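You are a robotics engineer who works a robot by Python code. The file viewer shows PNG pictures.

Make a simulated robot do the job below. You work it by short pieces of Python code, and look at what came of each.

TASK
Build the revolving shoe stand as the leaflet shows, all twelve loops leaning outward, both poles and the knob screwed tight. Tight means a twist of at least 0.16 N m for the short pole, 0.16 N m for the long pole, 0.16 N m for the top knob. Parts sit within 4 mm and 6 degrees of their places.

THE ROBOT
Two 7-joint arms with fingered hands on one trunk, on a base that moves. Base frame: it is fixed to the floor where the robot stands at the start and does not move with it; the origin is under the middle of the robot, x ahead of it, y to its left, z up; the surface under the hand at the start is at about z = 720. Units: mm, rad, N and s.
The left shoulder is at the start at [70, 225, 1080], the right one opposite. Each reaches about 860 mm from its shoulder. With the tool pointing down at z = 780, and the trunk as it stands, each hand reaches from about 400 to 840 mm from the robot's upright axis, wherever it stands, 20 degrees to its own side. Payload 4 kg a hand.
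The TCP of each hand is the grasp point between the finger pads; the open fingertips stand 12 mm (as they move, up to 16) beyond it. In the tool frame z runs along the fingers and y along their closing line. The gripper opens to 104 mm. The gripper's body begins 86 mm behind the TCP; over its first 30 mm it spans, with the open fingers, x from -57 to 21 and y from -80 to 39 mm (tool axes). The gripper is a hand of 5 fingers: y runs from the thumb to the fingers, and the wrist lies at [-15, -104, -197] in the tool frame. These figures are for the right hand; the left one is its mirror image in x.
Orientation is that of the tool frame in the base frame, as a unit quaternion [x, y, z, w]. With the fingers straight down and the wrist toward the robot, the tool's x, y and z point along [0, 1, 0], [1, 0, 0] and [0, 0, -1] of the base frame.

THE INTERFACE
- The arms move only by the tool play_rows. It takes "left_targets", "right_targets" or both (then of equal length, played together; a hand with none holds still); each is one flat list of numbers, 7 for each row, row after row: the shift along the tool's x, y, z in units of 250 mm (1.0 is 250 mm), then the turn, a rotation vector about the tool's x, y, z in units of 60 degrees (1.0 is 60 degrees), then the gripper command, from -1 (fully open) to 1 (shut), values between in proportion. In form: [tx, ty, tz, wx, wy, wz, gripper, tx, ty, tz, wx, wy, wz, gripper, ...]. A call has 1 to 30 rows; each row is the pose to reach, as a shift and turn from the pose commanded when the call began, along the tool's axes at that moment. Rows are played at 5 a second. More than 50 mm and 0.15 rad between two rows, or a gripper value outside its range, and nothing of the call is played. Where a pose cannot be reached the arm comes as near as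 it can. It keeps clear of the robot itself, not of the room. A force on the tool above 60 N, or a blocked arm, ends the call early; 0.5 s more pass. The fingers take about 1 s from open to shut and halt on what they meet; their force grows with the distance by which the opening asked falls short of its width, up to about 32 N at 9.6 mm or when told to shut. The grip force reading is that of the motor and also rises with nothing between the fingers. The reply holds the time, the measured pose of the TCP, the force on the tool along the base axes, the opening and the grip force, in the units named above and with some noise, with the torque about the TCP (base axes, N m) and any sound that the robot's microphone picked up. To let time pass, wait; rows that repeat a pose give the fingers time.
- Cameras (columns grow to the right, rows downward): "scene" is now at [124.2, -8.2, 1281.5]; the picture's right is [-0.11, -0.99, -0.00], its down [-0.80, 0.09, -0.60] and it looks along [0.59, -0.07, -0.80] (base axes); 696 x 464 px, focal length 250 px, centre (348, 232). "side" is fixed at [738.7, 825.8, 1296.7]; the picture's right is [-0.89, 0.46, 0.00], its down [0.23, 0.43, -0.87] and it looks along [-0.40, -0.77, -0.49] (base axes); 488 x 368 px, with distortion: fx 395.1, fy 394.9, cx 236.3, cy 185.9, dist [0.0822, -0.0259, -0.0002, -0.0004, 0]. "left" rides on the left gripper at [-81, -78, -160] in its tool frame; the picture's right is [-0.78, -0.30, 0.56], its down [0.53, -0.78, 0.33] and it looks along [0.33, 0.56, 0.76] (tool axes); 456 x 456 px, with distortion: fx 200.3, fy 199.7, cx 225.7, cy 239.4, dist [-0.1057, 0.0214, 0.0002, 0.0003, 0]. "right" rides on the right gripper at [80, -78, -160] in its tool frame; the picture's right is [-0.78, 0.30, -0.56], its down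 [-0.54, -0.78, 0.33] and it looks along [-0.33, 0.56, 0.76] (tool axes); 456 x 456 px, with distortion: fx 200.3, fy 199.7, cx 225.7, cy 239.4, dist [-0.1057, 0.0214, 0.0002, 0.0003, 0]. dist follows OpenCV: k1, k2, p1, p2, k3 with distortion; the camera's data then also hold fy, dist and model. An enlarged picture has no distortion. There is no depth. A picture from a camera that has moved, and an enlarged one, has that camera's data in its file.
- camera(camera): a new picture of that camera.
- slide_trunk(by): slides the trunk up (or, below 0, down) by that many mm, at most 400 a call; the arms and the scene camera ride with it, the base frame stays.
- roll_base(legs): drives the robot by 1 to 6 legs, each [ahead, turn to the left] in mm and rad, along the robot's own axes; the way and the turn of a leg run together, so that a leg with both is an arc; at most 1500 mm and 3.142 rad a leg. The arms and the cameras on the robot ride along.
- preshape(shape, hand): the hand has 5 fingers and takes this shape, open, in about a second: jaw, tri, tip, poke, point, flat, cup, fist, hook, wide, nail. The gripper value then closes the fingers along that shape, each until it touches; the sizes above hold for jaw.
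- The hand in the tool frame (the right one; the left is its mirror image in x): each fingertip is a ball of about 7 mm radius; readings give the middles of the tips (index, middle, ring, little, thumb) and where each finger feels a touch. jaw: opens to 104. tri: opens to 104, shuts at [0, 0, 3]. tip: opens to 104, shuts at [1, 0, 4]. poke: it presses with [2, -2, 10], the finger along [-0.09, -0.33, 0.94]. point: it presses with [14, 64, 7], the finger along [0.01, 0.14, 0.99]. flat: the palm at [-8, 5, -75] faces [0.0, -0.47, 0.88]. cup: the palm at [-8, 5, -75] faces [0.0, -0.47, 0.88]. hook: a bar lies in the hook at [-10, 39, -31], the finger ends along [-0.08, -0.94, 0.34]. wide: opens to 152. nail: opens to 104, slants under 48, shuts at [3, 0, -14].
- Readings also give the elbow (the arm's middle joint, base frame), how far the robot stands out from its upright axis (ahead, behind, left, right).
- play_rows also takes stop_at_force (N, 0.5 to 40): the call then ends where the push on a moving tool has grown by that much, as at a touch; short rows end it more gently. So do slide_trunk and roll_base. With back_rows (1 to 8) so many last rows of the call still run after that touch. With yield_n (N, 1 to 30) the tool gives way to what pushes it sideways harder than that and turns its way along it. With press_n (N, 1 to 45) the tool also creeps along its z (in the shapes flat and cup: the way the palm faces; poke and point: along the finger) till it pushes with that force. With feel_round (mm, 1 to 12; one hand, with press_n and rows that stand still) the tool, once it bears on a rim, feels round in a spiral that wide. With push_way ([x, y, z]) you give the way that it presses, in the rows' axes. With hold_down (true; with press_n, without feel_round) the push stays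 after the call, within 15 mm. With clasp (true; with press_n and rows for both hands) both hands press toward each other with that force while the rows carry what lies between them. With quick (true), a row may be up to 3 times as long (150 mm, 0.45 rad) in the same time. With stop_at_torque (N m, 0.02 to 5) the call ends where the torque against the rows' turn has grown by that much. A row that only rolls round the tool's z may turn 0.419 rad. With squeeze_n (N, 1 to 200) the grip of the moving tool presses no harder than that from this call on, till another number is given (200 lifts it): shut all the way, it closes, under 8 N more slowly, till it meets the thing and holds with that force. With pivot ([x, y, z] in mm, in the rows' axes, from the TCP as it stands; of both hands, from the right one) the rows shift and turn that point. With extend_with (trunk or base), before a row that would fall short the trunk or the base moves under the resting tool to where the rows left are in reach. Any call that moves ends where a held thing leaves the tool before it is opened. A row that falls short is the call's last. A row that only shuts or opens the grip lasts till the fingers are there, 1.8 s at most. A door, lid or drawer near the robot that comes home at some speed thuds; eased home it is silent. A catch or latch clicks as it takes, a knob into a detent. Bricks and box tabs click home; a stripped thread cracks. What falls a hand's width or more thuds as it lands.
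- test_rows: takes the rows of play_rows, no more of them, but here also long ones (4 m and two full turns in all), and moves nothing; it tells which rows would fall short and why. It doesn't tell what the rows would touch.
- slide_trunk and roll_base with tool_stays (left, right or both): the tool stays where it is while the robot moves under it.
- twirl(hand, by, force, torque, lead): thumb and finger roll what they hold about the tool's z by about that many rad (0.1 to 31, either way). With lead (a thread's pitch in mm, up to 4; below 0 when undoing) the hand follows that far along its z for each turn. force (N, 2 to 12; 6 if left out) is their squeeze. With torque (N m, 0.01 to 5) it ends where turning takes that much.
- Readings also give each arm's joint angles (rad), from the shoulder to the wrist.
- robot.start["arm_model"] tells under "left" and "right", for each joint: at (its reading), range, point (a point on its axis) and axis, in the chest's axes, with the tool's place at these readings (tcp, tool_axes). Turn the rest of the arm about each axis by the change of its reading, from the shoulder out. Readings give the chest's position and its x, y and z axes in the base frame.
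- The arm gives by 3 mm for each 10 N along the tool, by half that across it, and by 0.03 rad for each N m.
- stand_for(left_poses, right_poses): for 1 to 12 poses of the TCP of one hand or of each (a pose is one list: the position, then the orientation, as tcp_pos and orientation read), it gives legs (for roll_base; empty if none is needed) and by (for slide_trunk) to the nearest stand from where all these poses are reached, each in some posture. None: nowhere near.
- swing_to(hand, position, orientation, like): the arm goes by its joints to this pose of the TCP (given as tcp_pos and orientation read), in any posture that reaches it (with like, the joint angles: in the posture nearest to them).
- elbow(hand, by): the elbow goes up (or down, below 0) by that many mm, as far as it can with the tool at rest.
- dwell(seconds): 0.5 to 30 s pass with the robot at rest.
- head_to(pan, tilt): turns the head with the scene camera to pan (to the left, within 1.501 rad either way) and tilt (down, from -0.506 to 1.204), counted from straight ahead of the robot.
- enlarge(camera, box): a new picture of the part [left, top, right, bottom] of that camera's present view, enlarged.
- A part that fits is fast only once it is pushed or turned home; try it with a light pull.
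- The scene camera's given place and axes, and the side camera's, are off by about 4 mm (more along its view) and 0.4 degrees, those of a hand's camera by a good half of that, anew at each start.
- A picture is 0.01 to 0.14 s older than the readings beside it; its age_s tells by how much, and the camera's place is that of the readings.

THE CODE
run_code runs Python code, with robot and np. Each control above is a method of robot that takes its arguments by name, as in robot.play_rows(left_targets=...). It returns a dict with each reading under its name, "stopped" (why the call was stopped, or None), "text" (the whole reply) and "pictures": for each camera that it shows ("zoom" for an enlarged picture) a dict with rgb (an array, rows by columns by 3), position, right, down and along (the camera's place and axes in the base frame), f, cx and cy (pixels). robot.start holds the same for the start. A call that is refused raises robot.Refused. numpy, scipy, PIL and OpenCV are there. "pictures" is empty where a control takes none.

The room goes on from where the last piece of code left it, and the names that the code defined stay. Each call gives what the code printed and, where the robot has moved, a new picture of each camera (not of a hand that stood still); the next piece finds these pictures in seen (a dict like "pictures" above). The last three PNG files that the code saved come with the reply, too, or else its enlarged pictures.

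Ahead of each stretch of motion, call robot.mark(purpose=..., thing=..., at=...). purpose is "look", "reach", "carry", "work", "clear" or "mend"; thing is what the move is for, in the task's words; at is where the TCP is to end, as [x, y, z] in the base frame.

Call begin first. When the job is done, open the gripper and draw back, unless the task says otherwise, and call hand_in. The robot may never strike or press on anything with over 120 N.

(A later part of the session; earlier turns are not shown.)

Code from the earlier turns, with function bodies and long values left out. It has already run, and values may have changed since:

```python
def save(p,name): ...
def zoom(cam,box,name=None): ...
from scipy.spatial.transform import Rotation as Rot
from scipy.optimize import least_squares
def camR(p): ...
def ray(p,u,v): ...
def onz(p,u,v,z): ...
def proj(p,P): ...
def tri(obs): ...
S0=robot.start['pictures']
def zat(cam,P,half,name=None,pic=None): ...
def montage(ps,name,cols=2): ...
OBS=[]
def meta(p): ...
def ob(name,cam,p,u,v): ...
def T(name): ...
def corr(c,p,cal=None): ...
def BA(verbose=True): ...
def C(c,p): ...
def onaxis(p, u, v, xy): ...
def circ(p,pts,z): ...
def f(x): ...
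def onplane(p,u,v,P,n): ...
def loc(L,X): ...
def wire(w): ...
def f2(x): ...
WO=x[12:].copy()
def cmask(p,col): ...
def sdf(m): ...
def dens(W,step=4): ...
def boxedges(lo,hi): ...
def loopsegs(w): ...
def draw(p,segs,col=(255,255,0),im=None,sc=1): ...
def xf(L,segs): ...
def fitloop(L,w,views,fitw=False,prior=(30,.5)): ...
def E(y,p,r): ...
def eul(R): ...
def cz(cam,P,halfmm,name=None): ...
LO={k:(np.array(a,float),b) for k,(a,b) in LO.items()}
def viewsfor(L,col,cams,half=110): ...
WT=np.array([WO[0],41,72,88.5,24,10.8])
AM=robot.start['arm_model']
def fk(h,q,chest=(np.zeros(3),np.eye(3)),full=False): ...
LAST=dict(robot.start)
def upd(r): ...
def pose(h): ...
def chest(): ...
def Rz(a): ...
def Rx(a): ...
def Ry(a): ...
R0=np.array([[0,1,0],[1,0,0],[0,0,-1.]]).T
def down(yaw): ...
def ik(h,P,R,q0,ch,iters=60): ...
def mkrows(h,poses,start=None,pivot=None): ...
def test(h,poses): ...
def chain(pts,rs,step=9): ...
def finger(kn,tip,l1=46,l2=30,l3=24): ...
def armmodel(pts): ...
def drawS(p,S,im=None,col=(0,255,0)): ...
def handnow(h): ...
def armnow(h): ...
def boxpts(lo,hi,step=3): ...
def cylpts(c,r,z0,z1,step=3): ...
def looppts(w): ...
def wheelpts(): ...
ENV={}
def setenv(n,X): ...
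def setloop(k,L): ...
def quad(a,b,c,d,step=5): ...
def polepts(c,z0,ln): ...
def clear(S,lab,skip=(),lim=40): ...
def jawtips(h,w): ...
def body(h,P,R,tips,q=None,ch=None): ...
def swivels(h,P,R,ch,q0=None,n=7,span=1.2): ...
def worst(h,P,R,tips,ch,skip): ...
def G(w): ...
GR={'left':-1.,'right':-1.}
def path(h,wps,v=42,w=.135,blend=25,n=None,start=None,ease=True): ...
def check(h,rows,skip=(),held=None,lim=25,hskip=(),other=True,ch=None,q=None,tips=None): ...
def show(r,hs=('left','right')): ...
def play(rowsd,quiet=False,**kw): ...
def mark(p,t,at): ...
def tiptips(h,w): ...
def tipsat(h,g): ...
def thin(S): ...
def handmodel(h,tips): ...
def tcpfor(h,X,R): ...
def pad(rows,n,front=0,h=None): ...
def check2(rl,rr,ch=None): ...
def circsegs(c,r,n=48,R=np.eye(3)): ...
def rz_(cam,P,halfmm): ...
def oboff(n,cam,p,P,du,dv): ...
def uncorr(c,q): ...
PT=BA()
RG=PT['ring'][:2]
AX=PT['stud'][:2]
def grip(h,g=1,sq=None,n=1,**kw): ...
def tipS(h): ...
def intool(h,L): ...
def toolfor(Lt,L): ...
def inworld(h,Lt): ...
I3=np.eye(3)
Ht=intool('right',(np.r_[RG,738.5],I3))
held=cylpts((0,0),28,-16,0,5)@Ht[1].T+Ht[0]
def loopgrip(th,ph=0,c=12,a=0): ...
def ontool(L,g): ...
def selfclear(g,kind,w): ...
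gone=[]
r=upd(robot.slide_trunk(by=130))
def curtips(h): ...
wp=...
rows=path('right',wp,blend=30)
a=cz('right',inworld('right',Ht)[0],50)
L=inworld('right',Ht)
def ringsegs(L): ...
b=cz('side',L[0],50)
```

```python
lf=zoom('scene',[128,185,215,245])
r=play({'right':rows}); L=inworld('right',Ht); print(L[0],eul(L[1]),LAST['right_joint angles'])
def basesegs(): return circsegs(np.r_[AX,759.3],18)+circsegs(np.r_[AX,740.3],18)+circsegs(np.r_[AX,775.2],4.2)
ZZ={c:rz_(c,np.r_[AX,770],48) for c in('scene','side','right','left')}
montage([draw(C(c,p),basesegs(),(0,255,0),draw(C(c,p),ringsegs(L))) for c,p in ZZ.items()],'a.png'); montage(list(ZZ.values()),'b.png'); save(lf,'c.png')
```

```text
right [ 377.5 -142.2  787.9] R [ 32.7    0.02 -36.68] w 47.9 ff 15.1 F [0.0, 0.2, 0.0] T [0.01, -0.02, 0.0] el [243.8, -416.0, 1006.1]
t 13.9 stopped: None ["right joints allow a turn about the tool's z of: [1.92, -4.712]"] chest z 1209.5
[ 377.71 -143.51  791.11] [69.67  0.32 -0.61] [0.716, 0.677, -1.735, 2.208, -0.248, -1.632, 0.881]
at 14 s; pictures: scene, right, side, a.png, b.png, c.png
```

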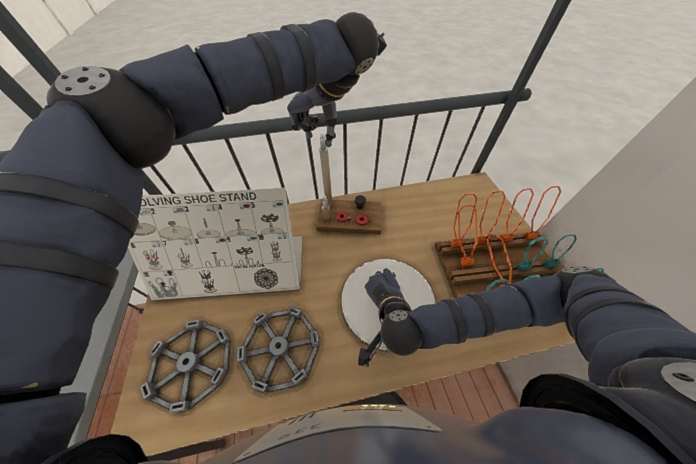

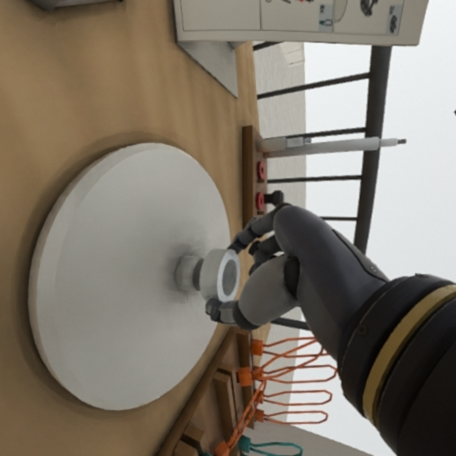

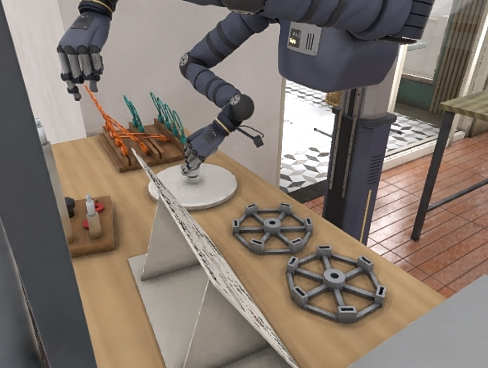

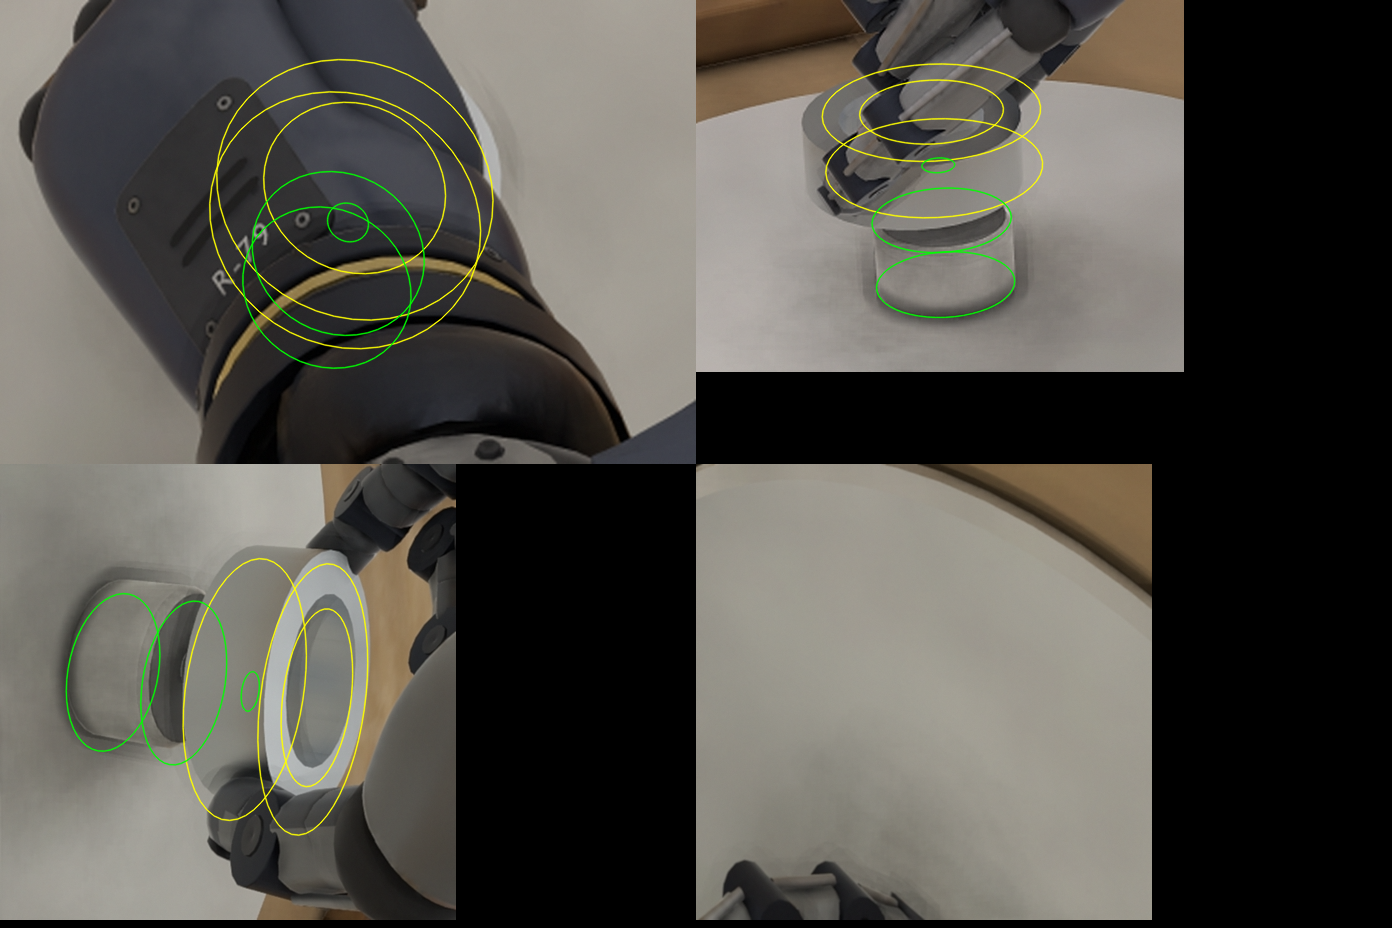

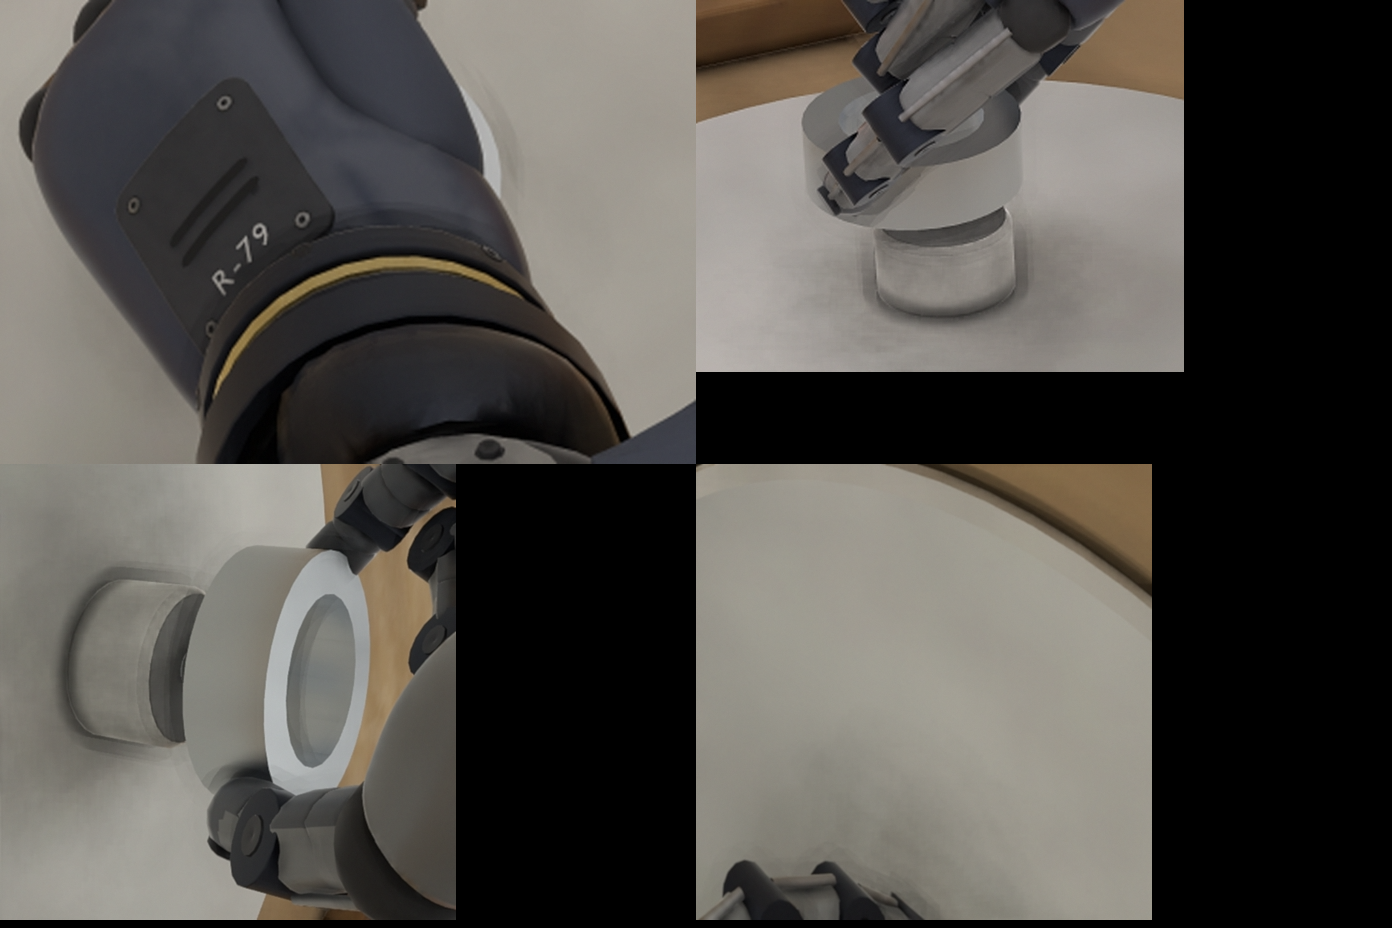

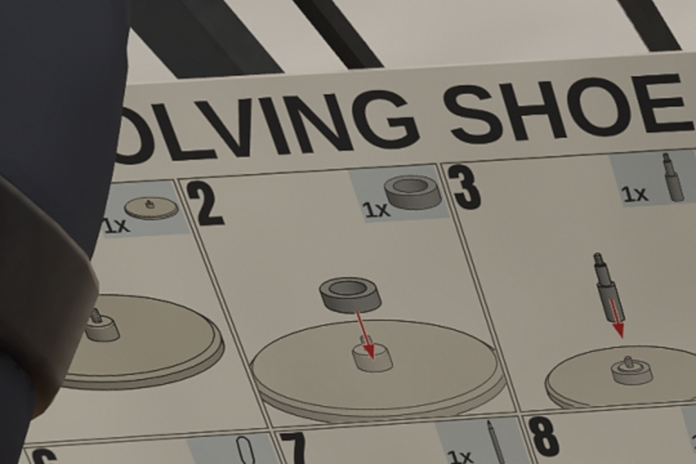

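```python
print(LAST['right_fingertips'])
def fitpts(obs,x0,model,prior=None,sig=.3):
    # obs: (picture, curve name, [pixels]); model(x) -> {curve name: dense 3D points}
    def res(x):
        M=model(x); r=[]
        for p,n,uvs in obs:
            Q=proj(p,M[n]); sc_=np.linalg.norm(M[n].mean(0)-p['position'])/p['f']; A=Q[:-1];D=np.diff(Q,axis=0)
            for uv in uvs:
                t=np.clip(((uv-A)*D).sum(1)/((D*D).sum(1)+1e-12),0,1); E_=A+D*t[:,None]-uv; i=np.argmin((E_**2).sum(1))
                r.append((D[i,0]*E_[i,1]-D[i,1]*E_[i,0])/np.linalg.norm(D[i])*sc_/sig)
        if prior is not None: r+=list((x-np.array(x0))/np.array(prior))
        return np.array(r)
    s=least_squares(res,np.array(x0,float),loss='soft_l1',diff_step=None,x_scale=1); return s.x,np.round(s.fun*sig,1)
def cpts(c,r,R=I3,n=120):
    a=np.linspace(0,2*np.pi,n+1); return np.array(c,float)+np.c_[r*np.cos(a),r*np.sin(a),0*a]@R.T
ps,pr=C('side',ZZ['side']),C('right',ZZ['right'])
def sh(l,du,dv): return [(u-du,v-dv) for u,v in l]
def ringm(x):
    R=Rot.from_rotvec(np.radians([x[3],x[4],0])).as_matrix(); c=x[:3]
    return dict(o=cpts(c,27.8,R),i=cpts(c,18.3,R),b=cpts(c-R[:,2]*x[5],27.8,R))
obsR=[(ps,'o',sh([(802,123),(1021,114),(830,94),(945,164),(990,151),(1005,94)],696,0)),(ps,'b',sh([(930,229),(890,228),(980,216),(1022,180),(806,186)],696,0)),
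(pr,'o',sh([(330,550),(370,640),(264,720),(272,660),(295,585),(360,590),(355,745)],0,464)),(pr,'i',sh([(331,594),(356,655),(312,767),(286,705),(300,625)],0,464)),(pr,'b',sh([(184,700),(193,630),(215,577),(190,760)],0,464))]
xr,e=fitpts(obsR,list(L[0])+[0,0,17],ringm,[9,9,9,5,5,2]); print('ring',xr,e)
def bossm(x): return dict(t=cpts(x[:3],17.8),b=cpts(x[:3]-[0,0,19],17.8))
obsB=[(ps,'b',sh([(877,287),(1016,281),(945,315),(905,310),(990,305)],696,0)),(ps,'t',sh([(874,232),(1012,220),(945,252)],696,0)),
(pr,'b',sh([(69,680),(78,620),(100,588),(78,720),(120,579)],0,464)),(pr,'t',sh([(139,680),(150,620),(172,591),(150,730),(168,746)],0,464))]
xb,e=fitpts(obsB,np.r_[AX,759.3],bossm,[9,9,9]); print('boss',xb,e)
print(xr[:3]-xb, xr[:3]-L[0])
```

```text
[[0.1, 31.0, 4.1], [-9.7, -2.7, -58.4], [-24.7, -5.5, -65.2], [-37.2, -5.1, -70.6], [-1.8, -33.2, 2.7]]
ring [ 383.24 -142.96  789.86    0.77   -1.1    17.57] [-0.1 -0.   0.   0.2  0.1 -0.1  0.3  0.7  0.8  0.4 -0.1 -0.3  0.2  0.1  0.4 -0.1  1.1 -0.2 -0.3 -0.   0.  -0.  -0.6 -0.  -0.5 -0.6 -0.3  0.2  0.  -0.   0.
 -0.1  0.1]
boss [ 377.25 -140.48  759.89] [-0.8 -0.   1.6  1.4  1.7 -0.4  0.2  1.   0.3 -0.2 -0.3 -0.3 -0.1 -0.8 -1.5 -1.1 -0.2  0.2  0.   0.1  0. ]
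[ 6.   -2.47 29.97] [ 5.53  0.56 -1.25]
at 14 s; pictures: none, as the robot has not moved
```

```python
def toolfromcam(h,p):
    pos=np.array([80 if h=='right' else -81,-78,-160.]); 
    p0=S0[h]; P0=np.array(robot.start[h+'_tcp_pos']); Q0=Rot.from_quat(robot.start[h+'_orientation']).as_matrix()
    Rc=camR(p0)@Q0; c=Q0.T@(p0['position']-P0); R=camR(p).T@Rc; return p['position']-R@c,R
print('LAST',pose('right')[0],eul(pose('right')[1]@R0.T))
P,R=toolfromcam('right',ZZ['right']); print('zoom then',P,eul(R@R0.T),ZZ['right']['age_s'])
for i in range(3):
    r=robot.camera(camera='right'); P,R=toolfromcam('right',r['pictures']['right']); print(P,eul(R@R0.T),r['pictures']['right']['age_s'])
print(r['text']); print(r.keys())
```

```text
LAST [ 377.5 -142.2  787.9] [ 32.7    0.02 -36.68]
zoom then [ 377.55 -140.77  787.18] [ 32.58  -0.19 -36.42] 0.025
[ 377.55 -140.77  787.18] [ 32.58  -0.19 -36.42] 0.025
[ 377.55 -140.77  787.18] [ 32.58  -0.19 -36.42] 0.025
[ 377.55 -140.77  787.18] [ 32.58  -0.19 -36.42] 0.025
taken
dict_keys(['stopped', 'text', 'taken', 'pictures'])
at 14 s; pictures: none, as the robot has not moved
```

```python
import time
def refresh(h,wait=.6):
    time.sleep(wait); p=robot.camera(camera=h)['pictures'][h]; P,R=toolfromcam(h,p)
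    LAST[h+'_tcp_pos']=list(P); LAST[h+'_orientation']=list(Rot.from_matrix(R).as_quat()); return P,R
refresh('right',0)
ZZ2={c:rz_(c,np.r_[AX,765],48) for c in('side','right')}
far={n:rz_('right',PT[n],40) for n in('lp_top','sp_top','rkFL')}
montage([draw(C('side',ZZ2['side']),basesegs(),(0,255,0),sc=1.5),draw(C('right',ZZ2['right']),basesegs(),(0,255,0),sc=1.5)],'a.png')
montage([drawS(C('right',p),[np.r_[PT[n],4.2]]) for n,p in far.items()],'b.png',3)
```

```text
at 14 s; pictures: a.png, b.png
```

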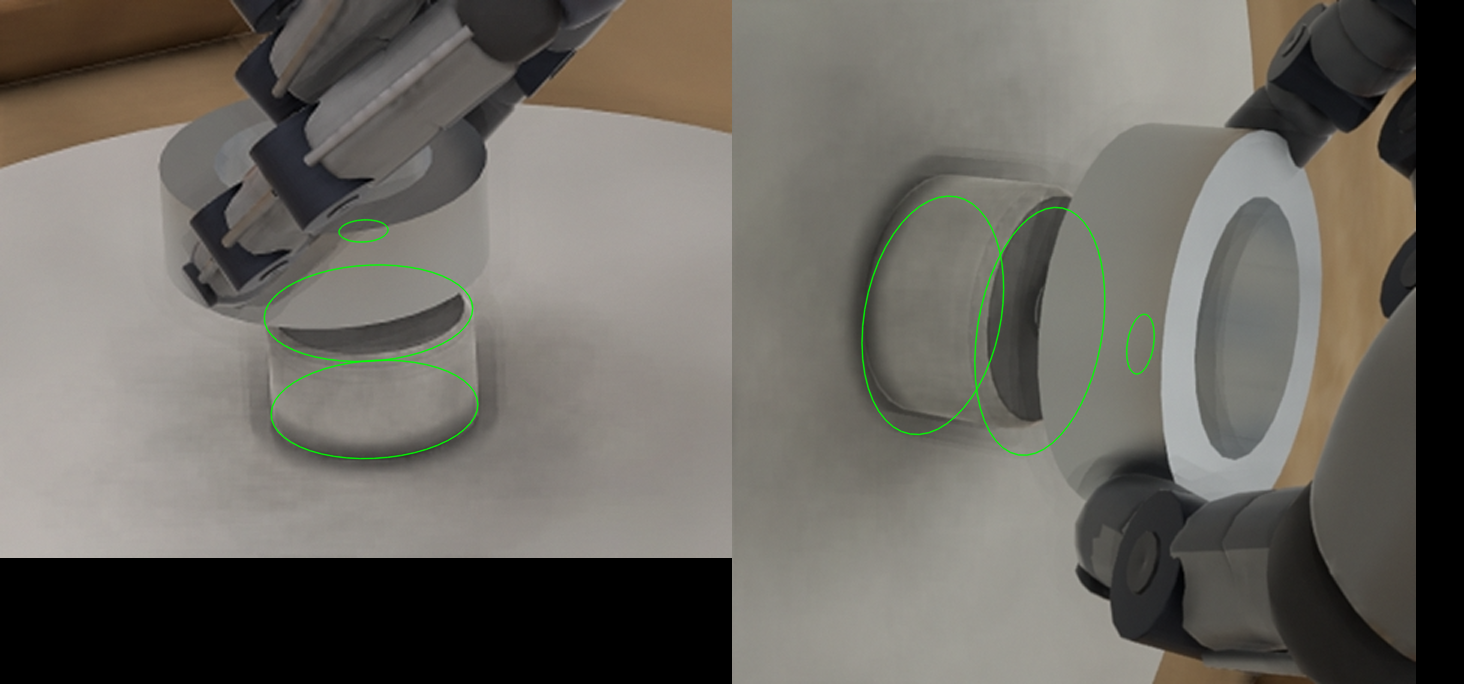

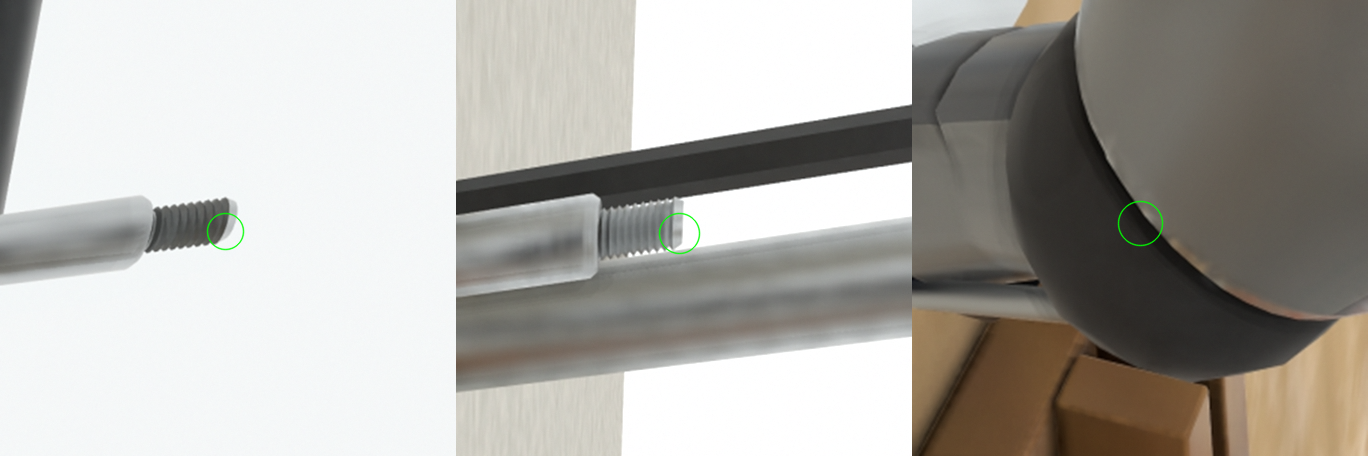

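```python
for n,c,p,u,v in OBS[-14:]:
    if c in('left','right'): P,R=toolfromcam(c,p); print(n,c,P,eul(R@R0.T))
for c in seen:
    if c in('left','right'): P,R=toolfromcam(c,seen[c]); print('seen',c,P,eul(R@R0.T),seen[c]['age_s'])
P,R=toolfromcam('left',robot.camera(camera='left')['pictures']['left']); print(P,eul(R@R0.T),pose('left')[0])
r=robot.test_rows(right_targets=[0,0,0,0,0,0,1]); print(r.keys(),r['text'])
print(LAST['right_tcp_pos'],LAST['clock'],LAST['text'])
```

```text
rkNL right [ 340.2 -377.4 1055.1] [ 0.  0. -0.]
ring right [ 685.73 -405.46  778.96] [-37.11   0.1  -36.13]
sp_top left [638.63   2.77 949.36] [47.97 -0.16 -0.04]
w1 left [638.63   2.77 949.36] [47.97 -0.16 -0.04]
w2 left [638.63   2.77 949.36] [47.97 -0.16 -0.04]
knob left [638.63   2.77 949.36] [47.97 -0.16 -0.04]
lp_top left [638.63   2.77 949.36] [47.97 -0.16 -0.04]
lp_sh left [638.63   2.77 949.36] [47.97 -0.16 -0.04]
knob left [436.4 -60.9 995.8] [ 0.  0. -0.]
knob right [ 340.2 -377.4 1055.1] [-0. -0. -0.]
seen right [ 377.55 -140.77  787.18] [ 32.58  -0.19 -36.42] 0.025
seen left [ 639.63    2.8  1079.  ] [47.84 -0.14 -0.07] 0.022
[ 639.63    2.8  1079.  ] [47.84 -0.14 -0.07] [ 639.7    4.  1080.2]
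dict_keys(['stopped', 'text', 'every row is in reach', 'right fingertips at the last pose, as now bent (base frame)', 'pictures']) every row is in reach
right fingertips at the last pose, as now bent (base frame): [[405.0, -128.0, 784.0], [360.0, -121.0, 839.0], [363.0, -130.0, 854.0], [366.0, -136.0, 865.0], [351.0, -162.0, 785.0]]
[np.float64(377.54977653322413), np.float64(-140.7687840824213), np.float64(787.1757808782263)] 13.9 clock: 13.9
left_tcp_pos: [639.7, 4.0, 1080.2]
left_orientation: [0.359, 0.933, 0.0, 0.001]
left_contact_force: [0.3, -0.5, -0.9]
left_wrist_torque: [-0.01, 0.01, 0.0]
left_width: 38.8
left_finger_force: 0.1
left_shape: tip
left_fingertips: [[0.4, 27.3, 3.8], [8.7, -4.4, -47.9], [24.4, -7.2, -54.6], [35.0, -8.3, -61.9], [-0.9, -28.1, 2.6]]
left_joint angles: [1.763, -0.016, -1.667, 1.072, 1.164, -1.778, 1.847]
left_elbow: [395.2, 200.5, 1272.9]
right_tcp_pos: [377.5, -142.2, 787.9]
right_orientation: [0.455, 0.833, -0.151, 0.276]
right_contact_force: [0.0, 0.2, 0.0]
right_wrist_torque: [0.01, -0.02, 0.0]
right_width: 47.9
right_finger_force: 15.1
right_shape: tip
right_fingertips: [[0.1, 31.0, 4.1], [-9.7, -2.7, -58.4], [-24.7, -5.5, -65.2], [-37.2, -5.1, -70.6], [-1.8, -33.2, 2.7]]
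right_touch: [[-1.5, 27.4, 4.4], -, -, -, [-1.1, -27.5, 3.9]]
right_joint angles: [0.716, 0.677, -1.735, 2.208, -0.248, -1.632, 0.881]
right_elbow: [243.8, -416.0, 1006.1]
right joints allow a turn about the tool's z of: [1.92, -4.712]
trunk travel left (down, up): [-705.0, 235.0]
robot x, y, heading: [0.4, -1.0, -0.0]
stands out: [682.0, 270.0, 308.0, 484.0]
chest position: [0.4, 0.1, 1209.5]
chest axes: [[1.0, 0.0, -0.0004], [0.0, 1.0, 0.0], [0.0004, 0.0, 1.0]]
head pan, tilt: [-0.112, 0.934]
at 14 s; pictures: scene, side
```

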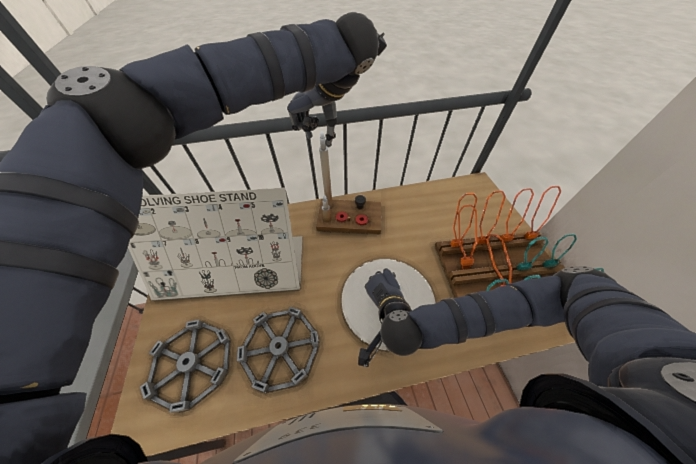

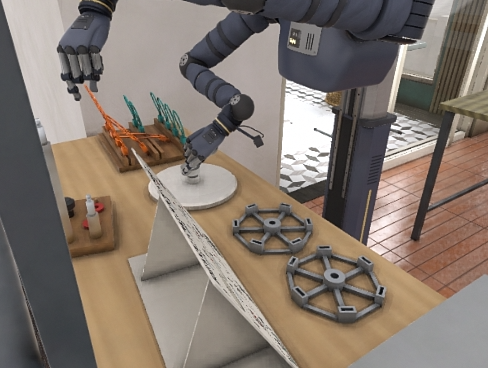

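```python
LAST['right_tcp_pos']=[377.5,-142.2,787.9]; LAST['right_orientation']=[0.455,0.833,-0.151,0.276]
def anchor(p,P,du,dv):
    # shift the camera across its view so that point P is drawn du,dv pixels further
    q=dict(p); dep=(np.array(P)-p['position'])@p['along']; q['position']=p['position']-(p['right']*du+p['down']*dv)*dep/p['f']; return q
B0=np.r_[AX,750]
ps2=anchor(ps,B0,1,0); pr2=anchor(pr,B0,1,-13.5)
obsR2=[({id(ps):ps2,id(pr):pr2}[id(p)],n,u) for p,n,u in obsR]
xr,e=fitpts(obsR2,list(L[0])+[0,0,17],ringm,[9,9,9,5,5,2]); print('ring',xr,e, 'offset',xr[:2]-AX)
Lr=(xr[:3],Rot.from_rotvec(np.radians([xr[3],xr[4],0])).as_matrix())
montage([draw(p,basesegs(),(0,255,0),draw(p,ringsegs(Lr),sc=1.5),sc=1.5) for p in(ps2,pr2)],'a.png')
```

```text
ring [ 382.61 -145.87  789.43   -0.42   -0.42   17.73] [ 0.  -0.2  1.1 -0.2 -0.5  0.8 -0.2  0.3  0.2  0.1 -0.  -0.  -0.2  0.1  0.7  0.5  0.6 -0.2 -0.  -0.3 -0.2  0.  -0.1  0.1 -0.  -0.1 -0.4  0.2 -0.1 -0.1 -0.
 -0.   0.1] offset [ 6.   -1.81]
at 14 s; pictures: a.png
```

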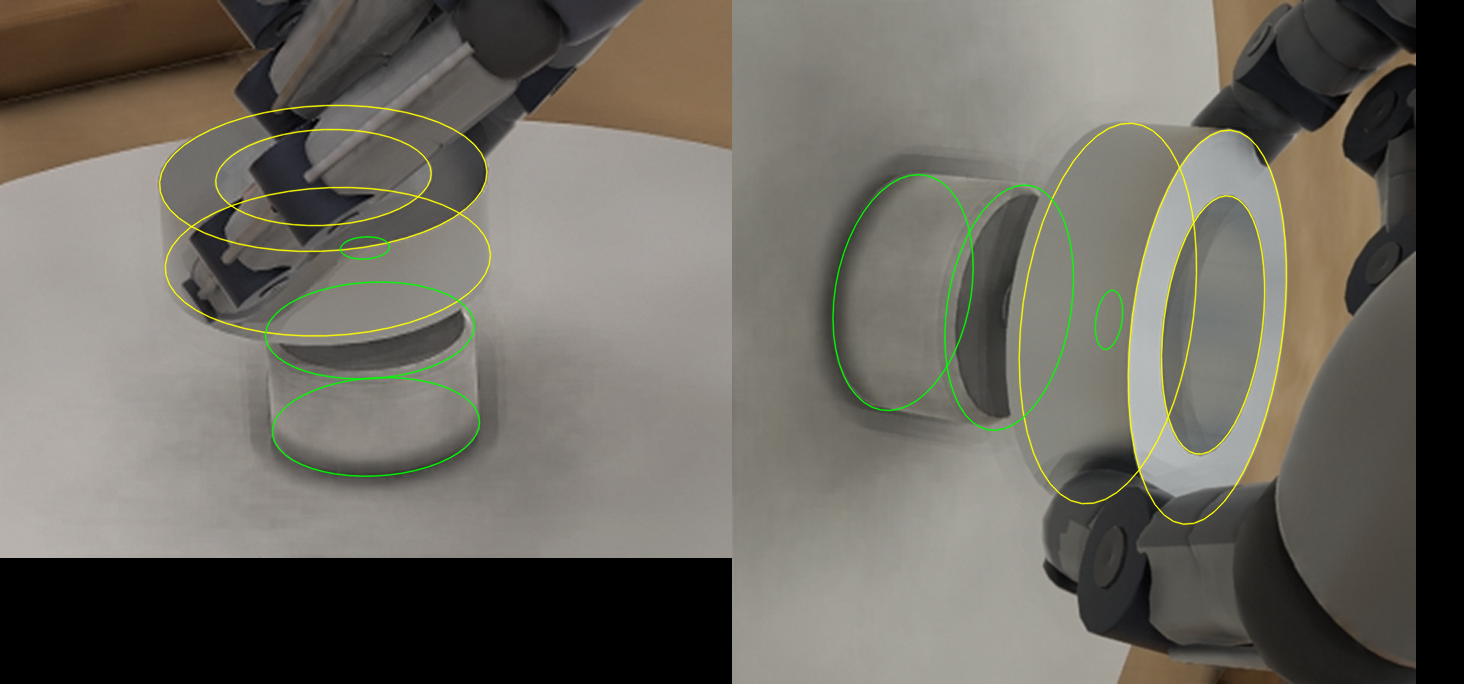

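```python
def rel(h,steps,g=None):
    P,R=pose(h); return [(P+np.array(s[:3],float),R,GR[h] if g is None else g) for s in steps]
P0_=pose('right')[0].copy()
d=AX-xr[:2]
r=play({'right':rel('right',[(d[0]*.6,d[1]*.6,-3),(d[0],d[1],-7)]+[(d[0],d[1],-z) for z in(10,13,16,20,24,28,31,33)])},stop_at_force=4)
print(pose('right')[0]-P0_, LAST['right_fingertips'])
montage([cz('side',np.r_[AX,755],48),cz('right',np.r_[AX,755],48)],'a.png')
```

```text
right [ 371.4 -140.6  754.6] R [ 32.64  -0.1  -36.61] w 47.8 ff 14.9 F [-0.5, 0.3, 1.2] T [0.01, -0.04, 0.02] el [237.0, -411.4, 994.0]
t 16.2 stopped: None ["right joints allow a turn about the tool's z of: [1.92, -4.538]"] chest z 1210.4
[ -6.1   1.6 -33.3] [[0.1, 31.0, 4.1], [-9.7, -2.7, -58.4], [-24.7, -5.5, -65.2], [-37.2, -5.1, -70.6], [-1.8, -33.2, 2.7]]
at 16 s; pictures: scene, right, side, a.png
```

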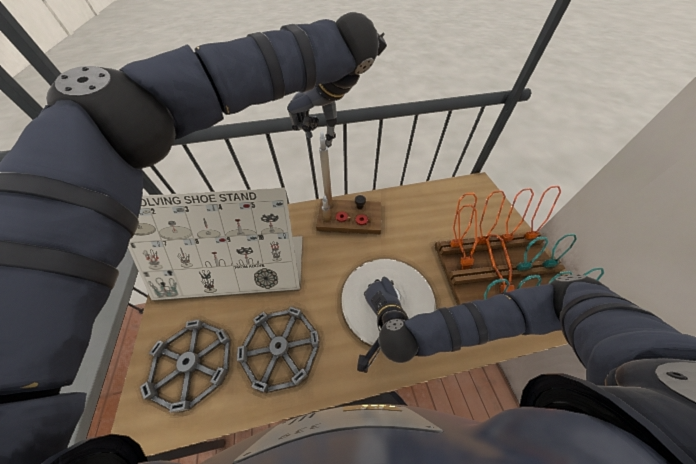

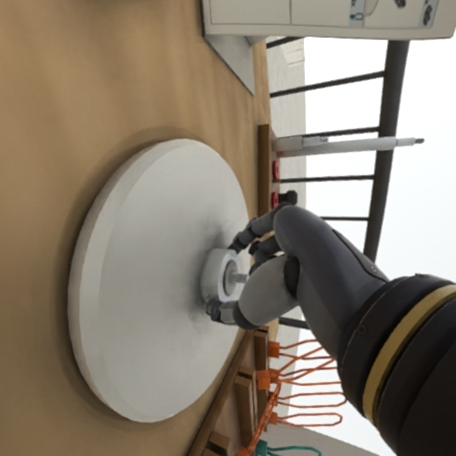

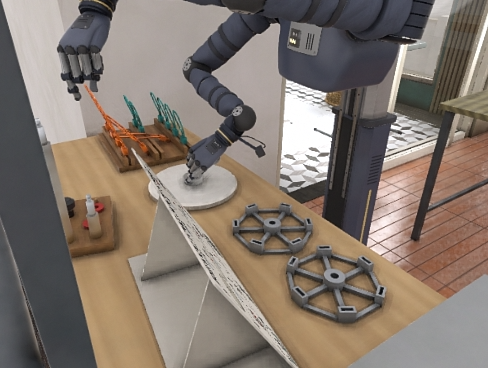

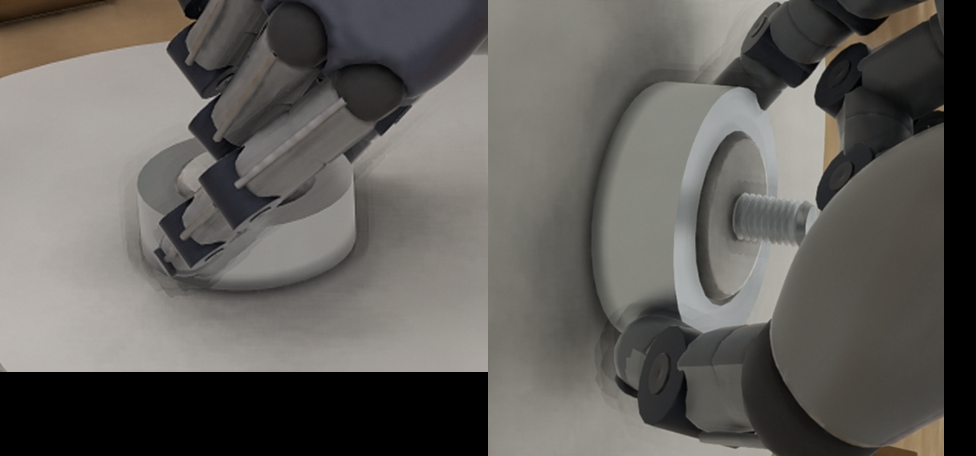

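```python
SP=PT['sp_top'][:2]; LPp=PT['lp_top'][:2]*.5+PT['lp_sh'][:2]*.5; W1=PT['w1'][:2]; W2=PT['w2'][:2]; KB=PT['knob'][:2]
setenv('sp',polepts(SP,744,60)); setenv('lp',polepts(LPp,744,240)); setenv('base',np.r_[cylpts(AX,120,721,740,5),cylpts(AX,28,740,758.5),cylpts(AX,5,759,775)])
mark('clear','grey ring',[420,-390,1010])
r=grip('right',G(74))
P,R=pose('right')
rowsR=path('right',[(P+[-8,10,45],R),([385,-200,900],down(25)@Ry(-20)),([400,-300,1000],down(12)@Ry(-5)),([410,-385,1020],down(10))],blend=40)
Rsp=down(50)
rowsL=path('left',[([660,5,960],Rsp,G(36)),(tcpfor('left',np.r_[SP,872],Rsp),Rsp)],n=len(rowsR),blend=40)
check('right',rowsR,other=False); check('left',rowsL,other=False); m=check2(rowsL,rowsR)
if m>40:
    mark('reach','short pole',np.r_[SP,835])
    r=play({'left':rowsL,'right':rowsR}); print(pose('left')[0]-rowsL[-1][0],toolfromcam('left',robot.camera(camera='left')['pictures']['left'])[0]-rowsL[-1][0])
    ZZ={c:rz_(c,np.r_[SP,850],45) for c in('scene','side','left')}
    def polesegs(L,ln): return xf(L,circsegs([0,0,0],12)+circsegs([0,0,ln],12)+circsegs([0,0,ln+34],7)+circsegs([0,0,ln+50],4.2))
    montage([drawS(C(c,p),tipS('left'),draw(C(c,p),polesegs((np.r_[SP,744.3],I3),60))) for c,p in ZZ.items()],'a.png')
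```

```text
right [ 371.8 -140.   754.3] R [ 32.77  -0.   -36.5 ] w 72.5 ff 0.1 F [-0.1, -0.7, -1.4] T [0.0, -0.05, 0.0] el [237.0, -411.4, 994.0]
t 17.7 stopped: None ["right joints allow a turn about the tool's z of: [1.92, -4.538]"] chest z 1210.4
[0.8, 43.7, 4.1] [0.0, -45.1, 2.4]
right 12 rows; ik err 25.2 q [ 1.08  1.78 -1.12  2.27  1.37 -0.89  0.44] elbow [  29.84 -550.87 1241.84] 
   {'base': (9.0, 'f0', 0.0)}
left 12 rows; ik err 0.2 q [ 1.41 -0.17 -1.83  0.68  1.01 -1.45  1.86] elbow [ 387.2   151.15 1153.33] 
   {'lp': (18.8, 'f0', 11.0), 'sp': (18.6, 'f0', 11.0)}
arm-arm [311, 287, 269, 254, 228, 211, 200, 200, 213, 239, 263, 275]
left [654.9   5.4 994.1] R [49.4  -0.07  0.15] w 37.2 ff 0.1 F [-0.2, 0.2, 0.0] T [0.0, 0.01, 0.02] el [399.7, 187.2, 1213.9]
right [ 384.  -195.3  889.4] R [ 25.45  -0.09 -21.08] w 72.5 ff 0.1 F [0.0, 0.1, 0.4] T [0.03, -0.04, 0.0] el [214.9, -497.4, 1085.9]
t 19.3 stopped: None ['right hand out of reach, approached as far as the arm can: row 5 (row 5: joint 4 at its end (1 is at the shoulder); short by 7.0 mm and 0.017 rad)', "left joints allow a turn about the tool's z of: [2.618, -0.524]", "right joints allow a turn about the tool's z of: [0.524, -4.538]"] chest z 1209.4
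[-20.88  -2.05 119.4 ] [-23.18  -2.34 119.41]
at 19 s; pictures: scene, right, left, side, a.png
```

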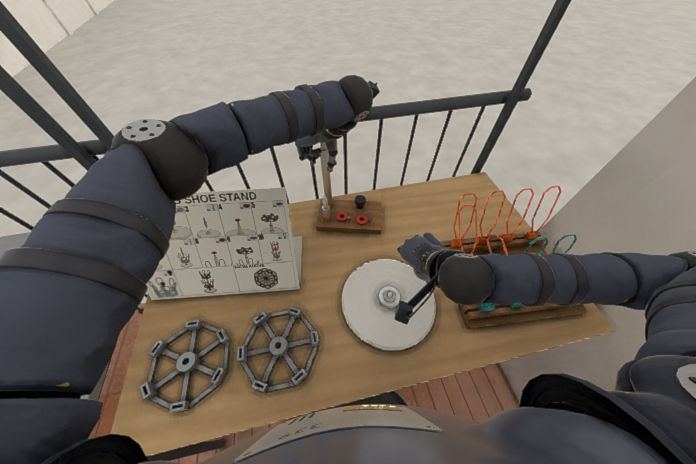

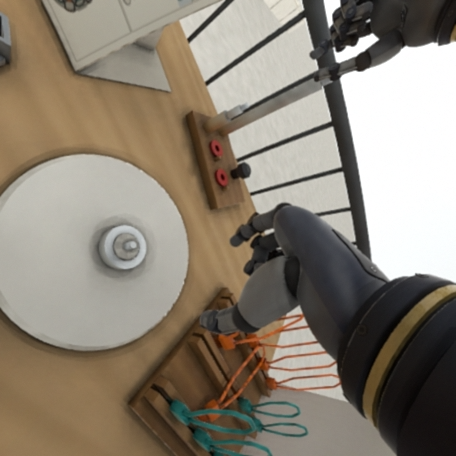

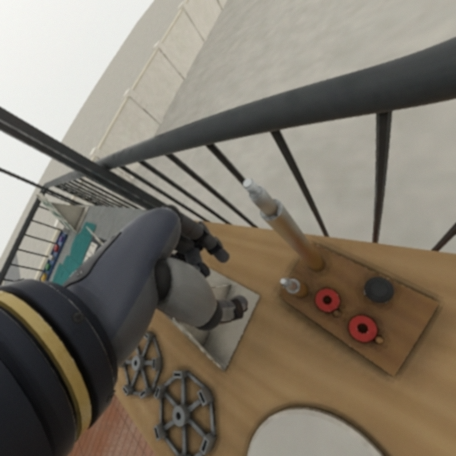

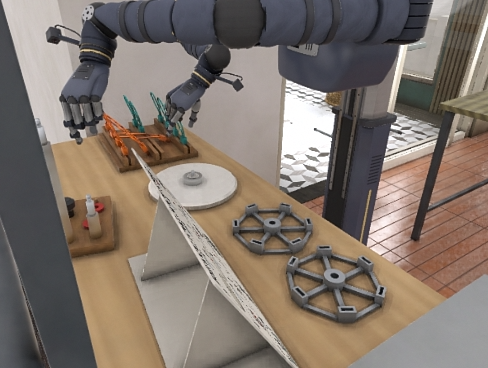

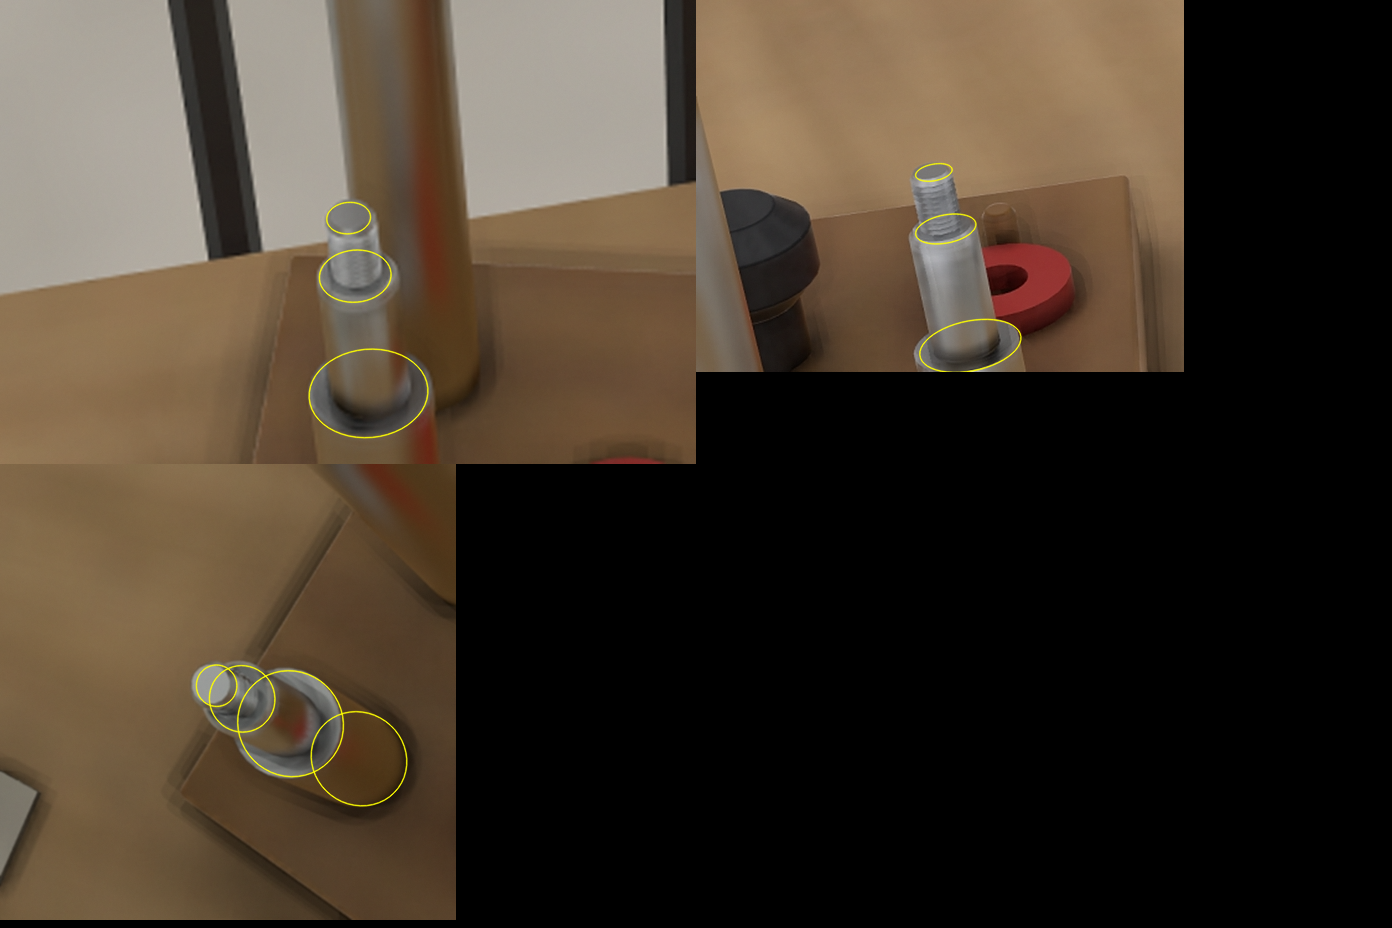

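```python
CK={}
def check(h,rows,skip=(),held=None,lim=25,hskip=(),other=True,ch=None,q=None,tips=None,quiet=False):
    q=np.array(q if q is not None else LAST[h+'_joint angles']); ch=ch or chest(); best={}; emax=0; prev=None; dense=[]; rg=np.array(AM[h]['range']); mg=9
    for r in rows:
        if prev is not None: dense.append(((r[0]+prev[0])/2,Rot.from_matrix([r[1],prev[1]]).mean().as_matrix(),(r[2]+prev[2])/2))
        dense.append(r); prev=r
    o='left' if h=='right' else 'right'; O=np.r_[handnow(o),armnow(o)]
    for i,(P,R,g) in enumerate(dense):
        q,e,er,pts=ik(h,P,R,q,ch); emax=max(emax,e,er*100); m_=np.minimum(q-rg[:,0],rg[:,1]-q)
        if m_.min()<mg: mg=m_.min(); mj=m_.argmin()+1
        S,lab=body(h,P,R,tips if tips is not None else tipsat(h,g),q,ch); c=clear(S,lab,skip,lim)
        if held is not None:
            Hs=np.c_[held@R.T+P,np.zeros(len(held))]; c.update({n+'*':v for n,v in clear(Hs,['held']*len(Hs),tuple(skip)+tuple(hskip),lim).items()})
        if other:
            d=(np.linalg.norm(S[:,None,:3]-O[None,:,:3],axis=2)-S[:,None,3]-O[None,:,3]).min()
            if d<lim+15: c['otherarm']=(round(float(d),1),'')
        for n_,v_ in c.items():
            if n_ not in best or v_[0]<best[n_][0]: best[n_]=v_+(i/2,)
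    if not quiet: print(h,len(rows),'rows; ik err',round(emax,1),'joint margin',round(mg,2),'j',mj,'q',q,'elbow',pts[3],'\n  ',best)
    CK[h]=dict(q=q,err=emax,best=best,mg=mg); return emax<1.0
def play(rowsd,quiet=False,**kw):
    hs=list(rowsd); N=len(rowsd[hs[0]]); st={h:pose(h) for h in hs}; nch=int(np.ceil(N/30)); sz=int(np.ceil(N/nch))
    for i in range(0,N,sz):
        args={h+'_targets':mkrows(h,rowsd[h][i:i+sz],st[h]) for h in hs}
        r=upd(robot.play_rows(**args,**kw))
        for h in hs: st[h]=rowsd[h][min(i+sz,N)-1][:2]; GR[h]=rowsd[h][min(i+sz,N)-1][2]
        r['short']='out of reach' in r['text']
        if r['stopped'] or r['short']: break
    if not quiet or r['stopped'] or r['short']: show(r,hs)
    return r
rowsR=path('right',[([450,-265,975],down(8)@Ry(-10)),([480,-380,1020],down(5))],blend=40)
rowsL=path('left',[(tcpfor('left',np.r_[SP,880],Rsp),Rsp,G(36)),(tcpfor('left',np.r_[SP,832],Rsp),Rsp)],n=len(rowsR)+2,blend=20); rowsR=pad(rowsR,len(rowsL))
ok=check('right',rowsR,other=False)&check('left',rowsL,other=False); m=check2(rowsL,rowsR)
if m>40 and ok:
    r=play({'left':rowsL,'right':rowsR}); print(pose('left')[0]-rowsL[-1][0],toolfromcam('left',robot.camera(camera='left')['pictures']['left'])[0]-rowsL[-1][0])
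    ZZ={c:rz_(c,np.r_[SP,835],45) for c in('scene','side','left','right')}
    montage([drawS(C(c,p),tipS('left'),draw(C(c,p),polesegs((np.r_[SP,744.3],I3),60))) for c,p in ZZ.items()],'a.png')
```

```text
right 10 rows; ik err 5.4 joint margin 0.02 j 4 q [ 1.09  1.52 -1.05  2.09  1.25 -1.05  0.56] elbow [ 104.62 -552.7  1202.92] 
   {}
left 10 rows; ik err 0.2 joint margin 0.18 j 2 q [ 1.31 -0.22 -1.8   0.55  0.93 -1.39  1.84] elbow [ 376.45  135.24 1124.45] 
   {'lp': (18.8, 'f0', 7.0), 'sp': (2.7, 'f1', 9.0)}
arm-arm [219, 193, 170, 165, 184, 215, 240, 253, 253, 254]
at 19 s; pictures: none, as the robot has not moved
```

```python
t=robot.test_rows(left_targets=mkrows('left',rowsL),right_targets=mkrows('right',rowsR))['text']; print(t[:200])
if t.startswith('every row'):
    r=play({'left':rowsL,'right':rowsR}); print(pose('left')[0]-rowsL[-1][0],toolfromcam('left',robot.camera(camera='left')['pictures']['left'])[0]-rowsL[-1][0])
    ZZ={c:rz_(c,np.r_[SP,835],45) for c in('scene','side','left','right')}
    montage([drawS(C(c,p),tipS('left'),draw(C(c,p),polesegs((np.r_[SP,744.3],I3),60))) for c,p in ZZ.items()],'a.png')
```

```text
every row is in reach
left fingertips at the last pose, as now bent (base frame): [[692.0, 26.0, 831.0], [666.0, 9.0, 882.0], [652.0, 17.0, 890.0], [643.0, 24.0, 897.0], [658.0, -14.0, 832.0]]
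right f
left [675.5   6.6 834.3] R [49.76  0.32 -0.12] w 36.2 ff 0.0 F [0.1, 0.2, 0.4] T [0.02, 0.0, 0.01] el [372.4, 139.8, 1117.1]
right [ 479.8 -381.1 1021.6] R [ 5.11 -0.16 -0.01] w 72.5 ff 0.1 F [-0.2, 0.6, -0.5] T [0.01, 0.01, 0.0] el [105.6, -555.9, 1206.4]
t 21.6 stopped: None ["left joints allow a turn about the tool's z of: [2.269, 0.0]", "right joints allow a turn about the tool's z of: [2.443, -3.316]"] chest z 1209.9
[-0.28 -0.85 -0.4 ] [-1.44 -1.32  0.52]
at 22 s; pictures: scene, right, left, side, a.png
```

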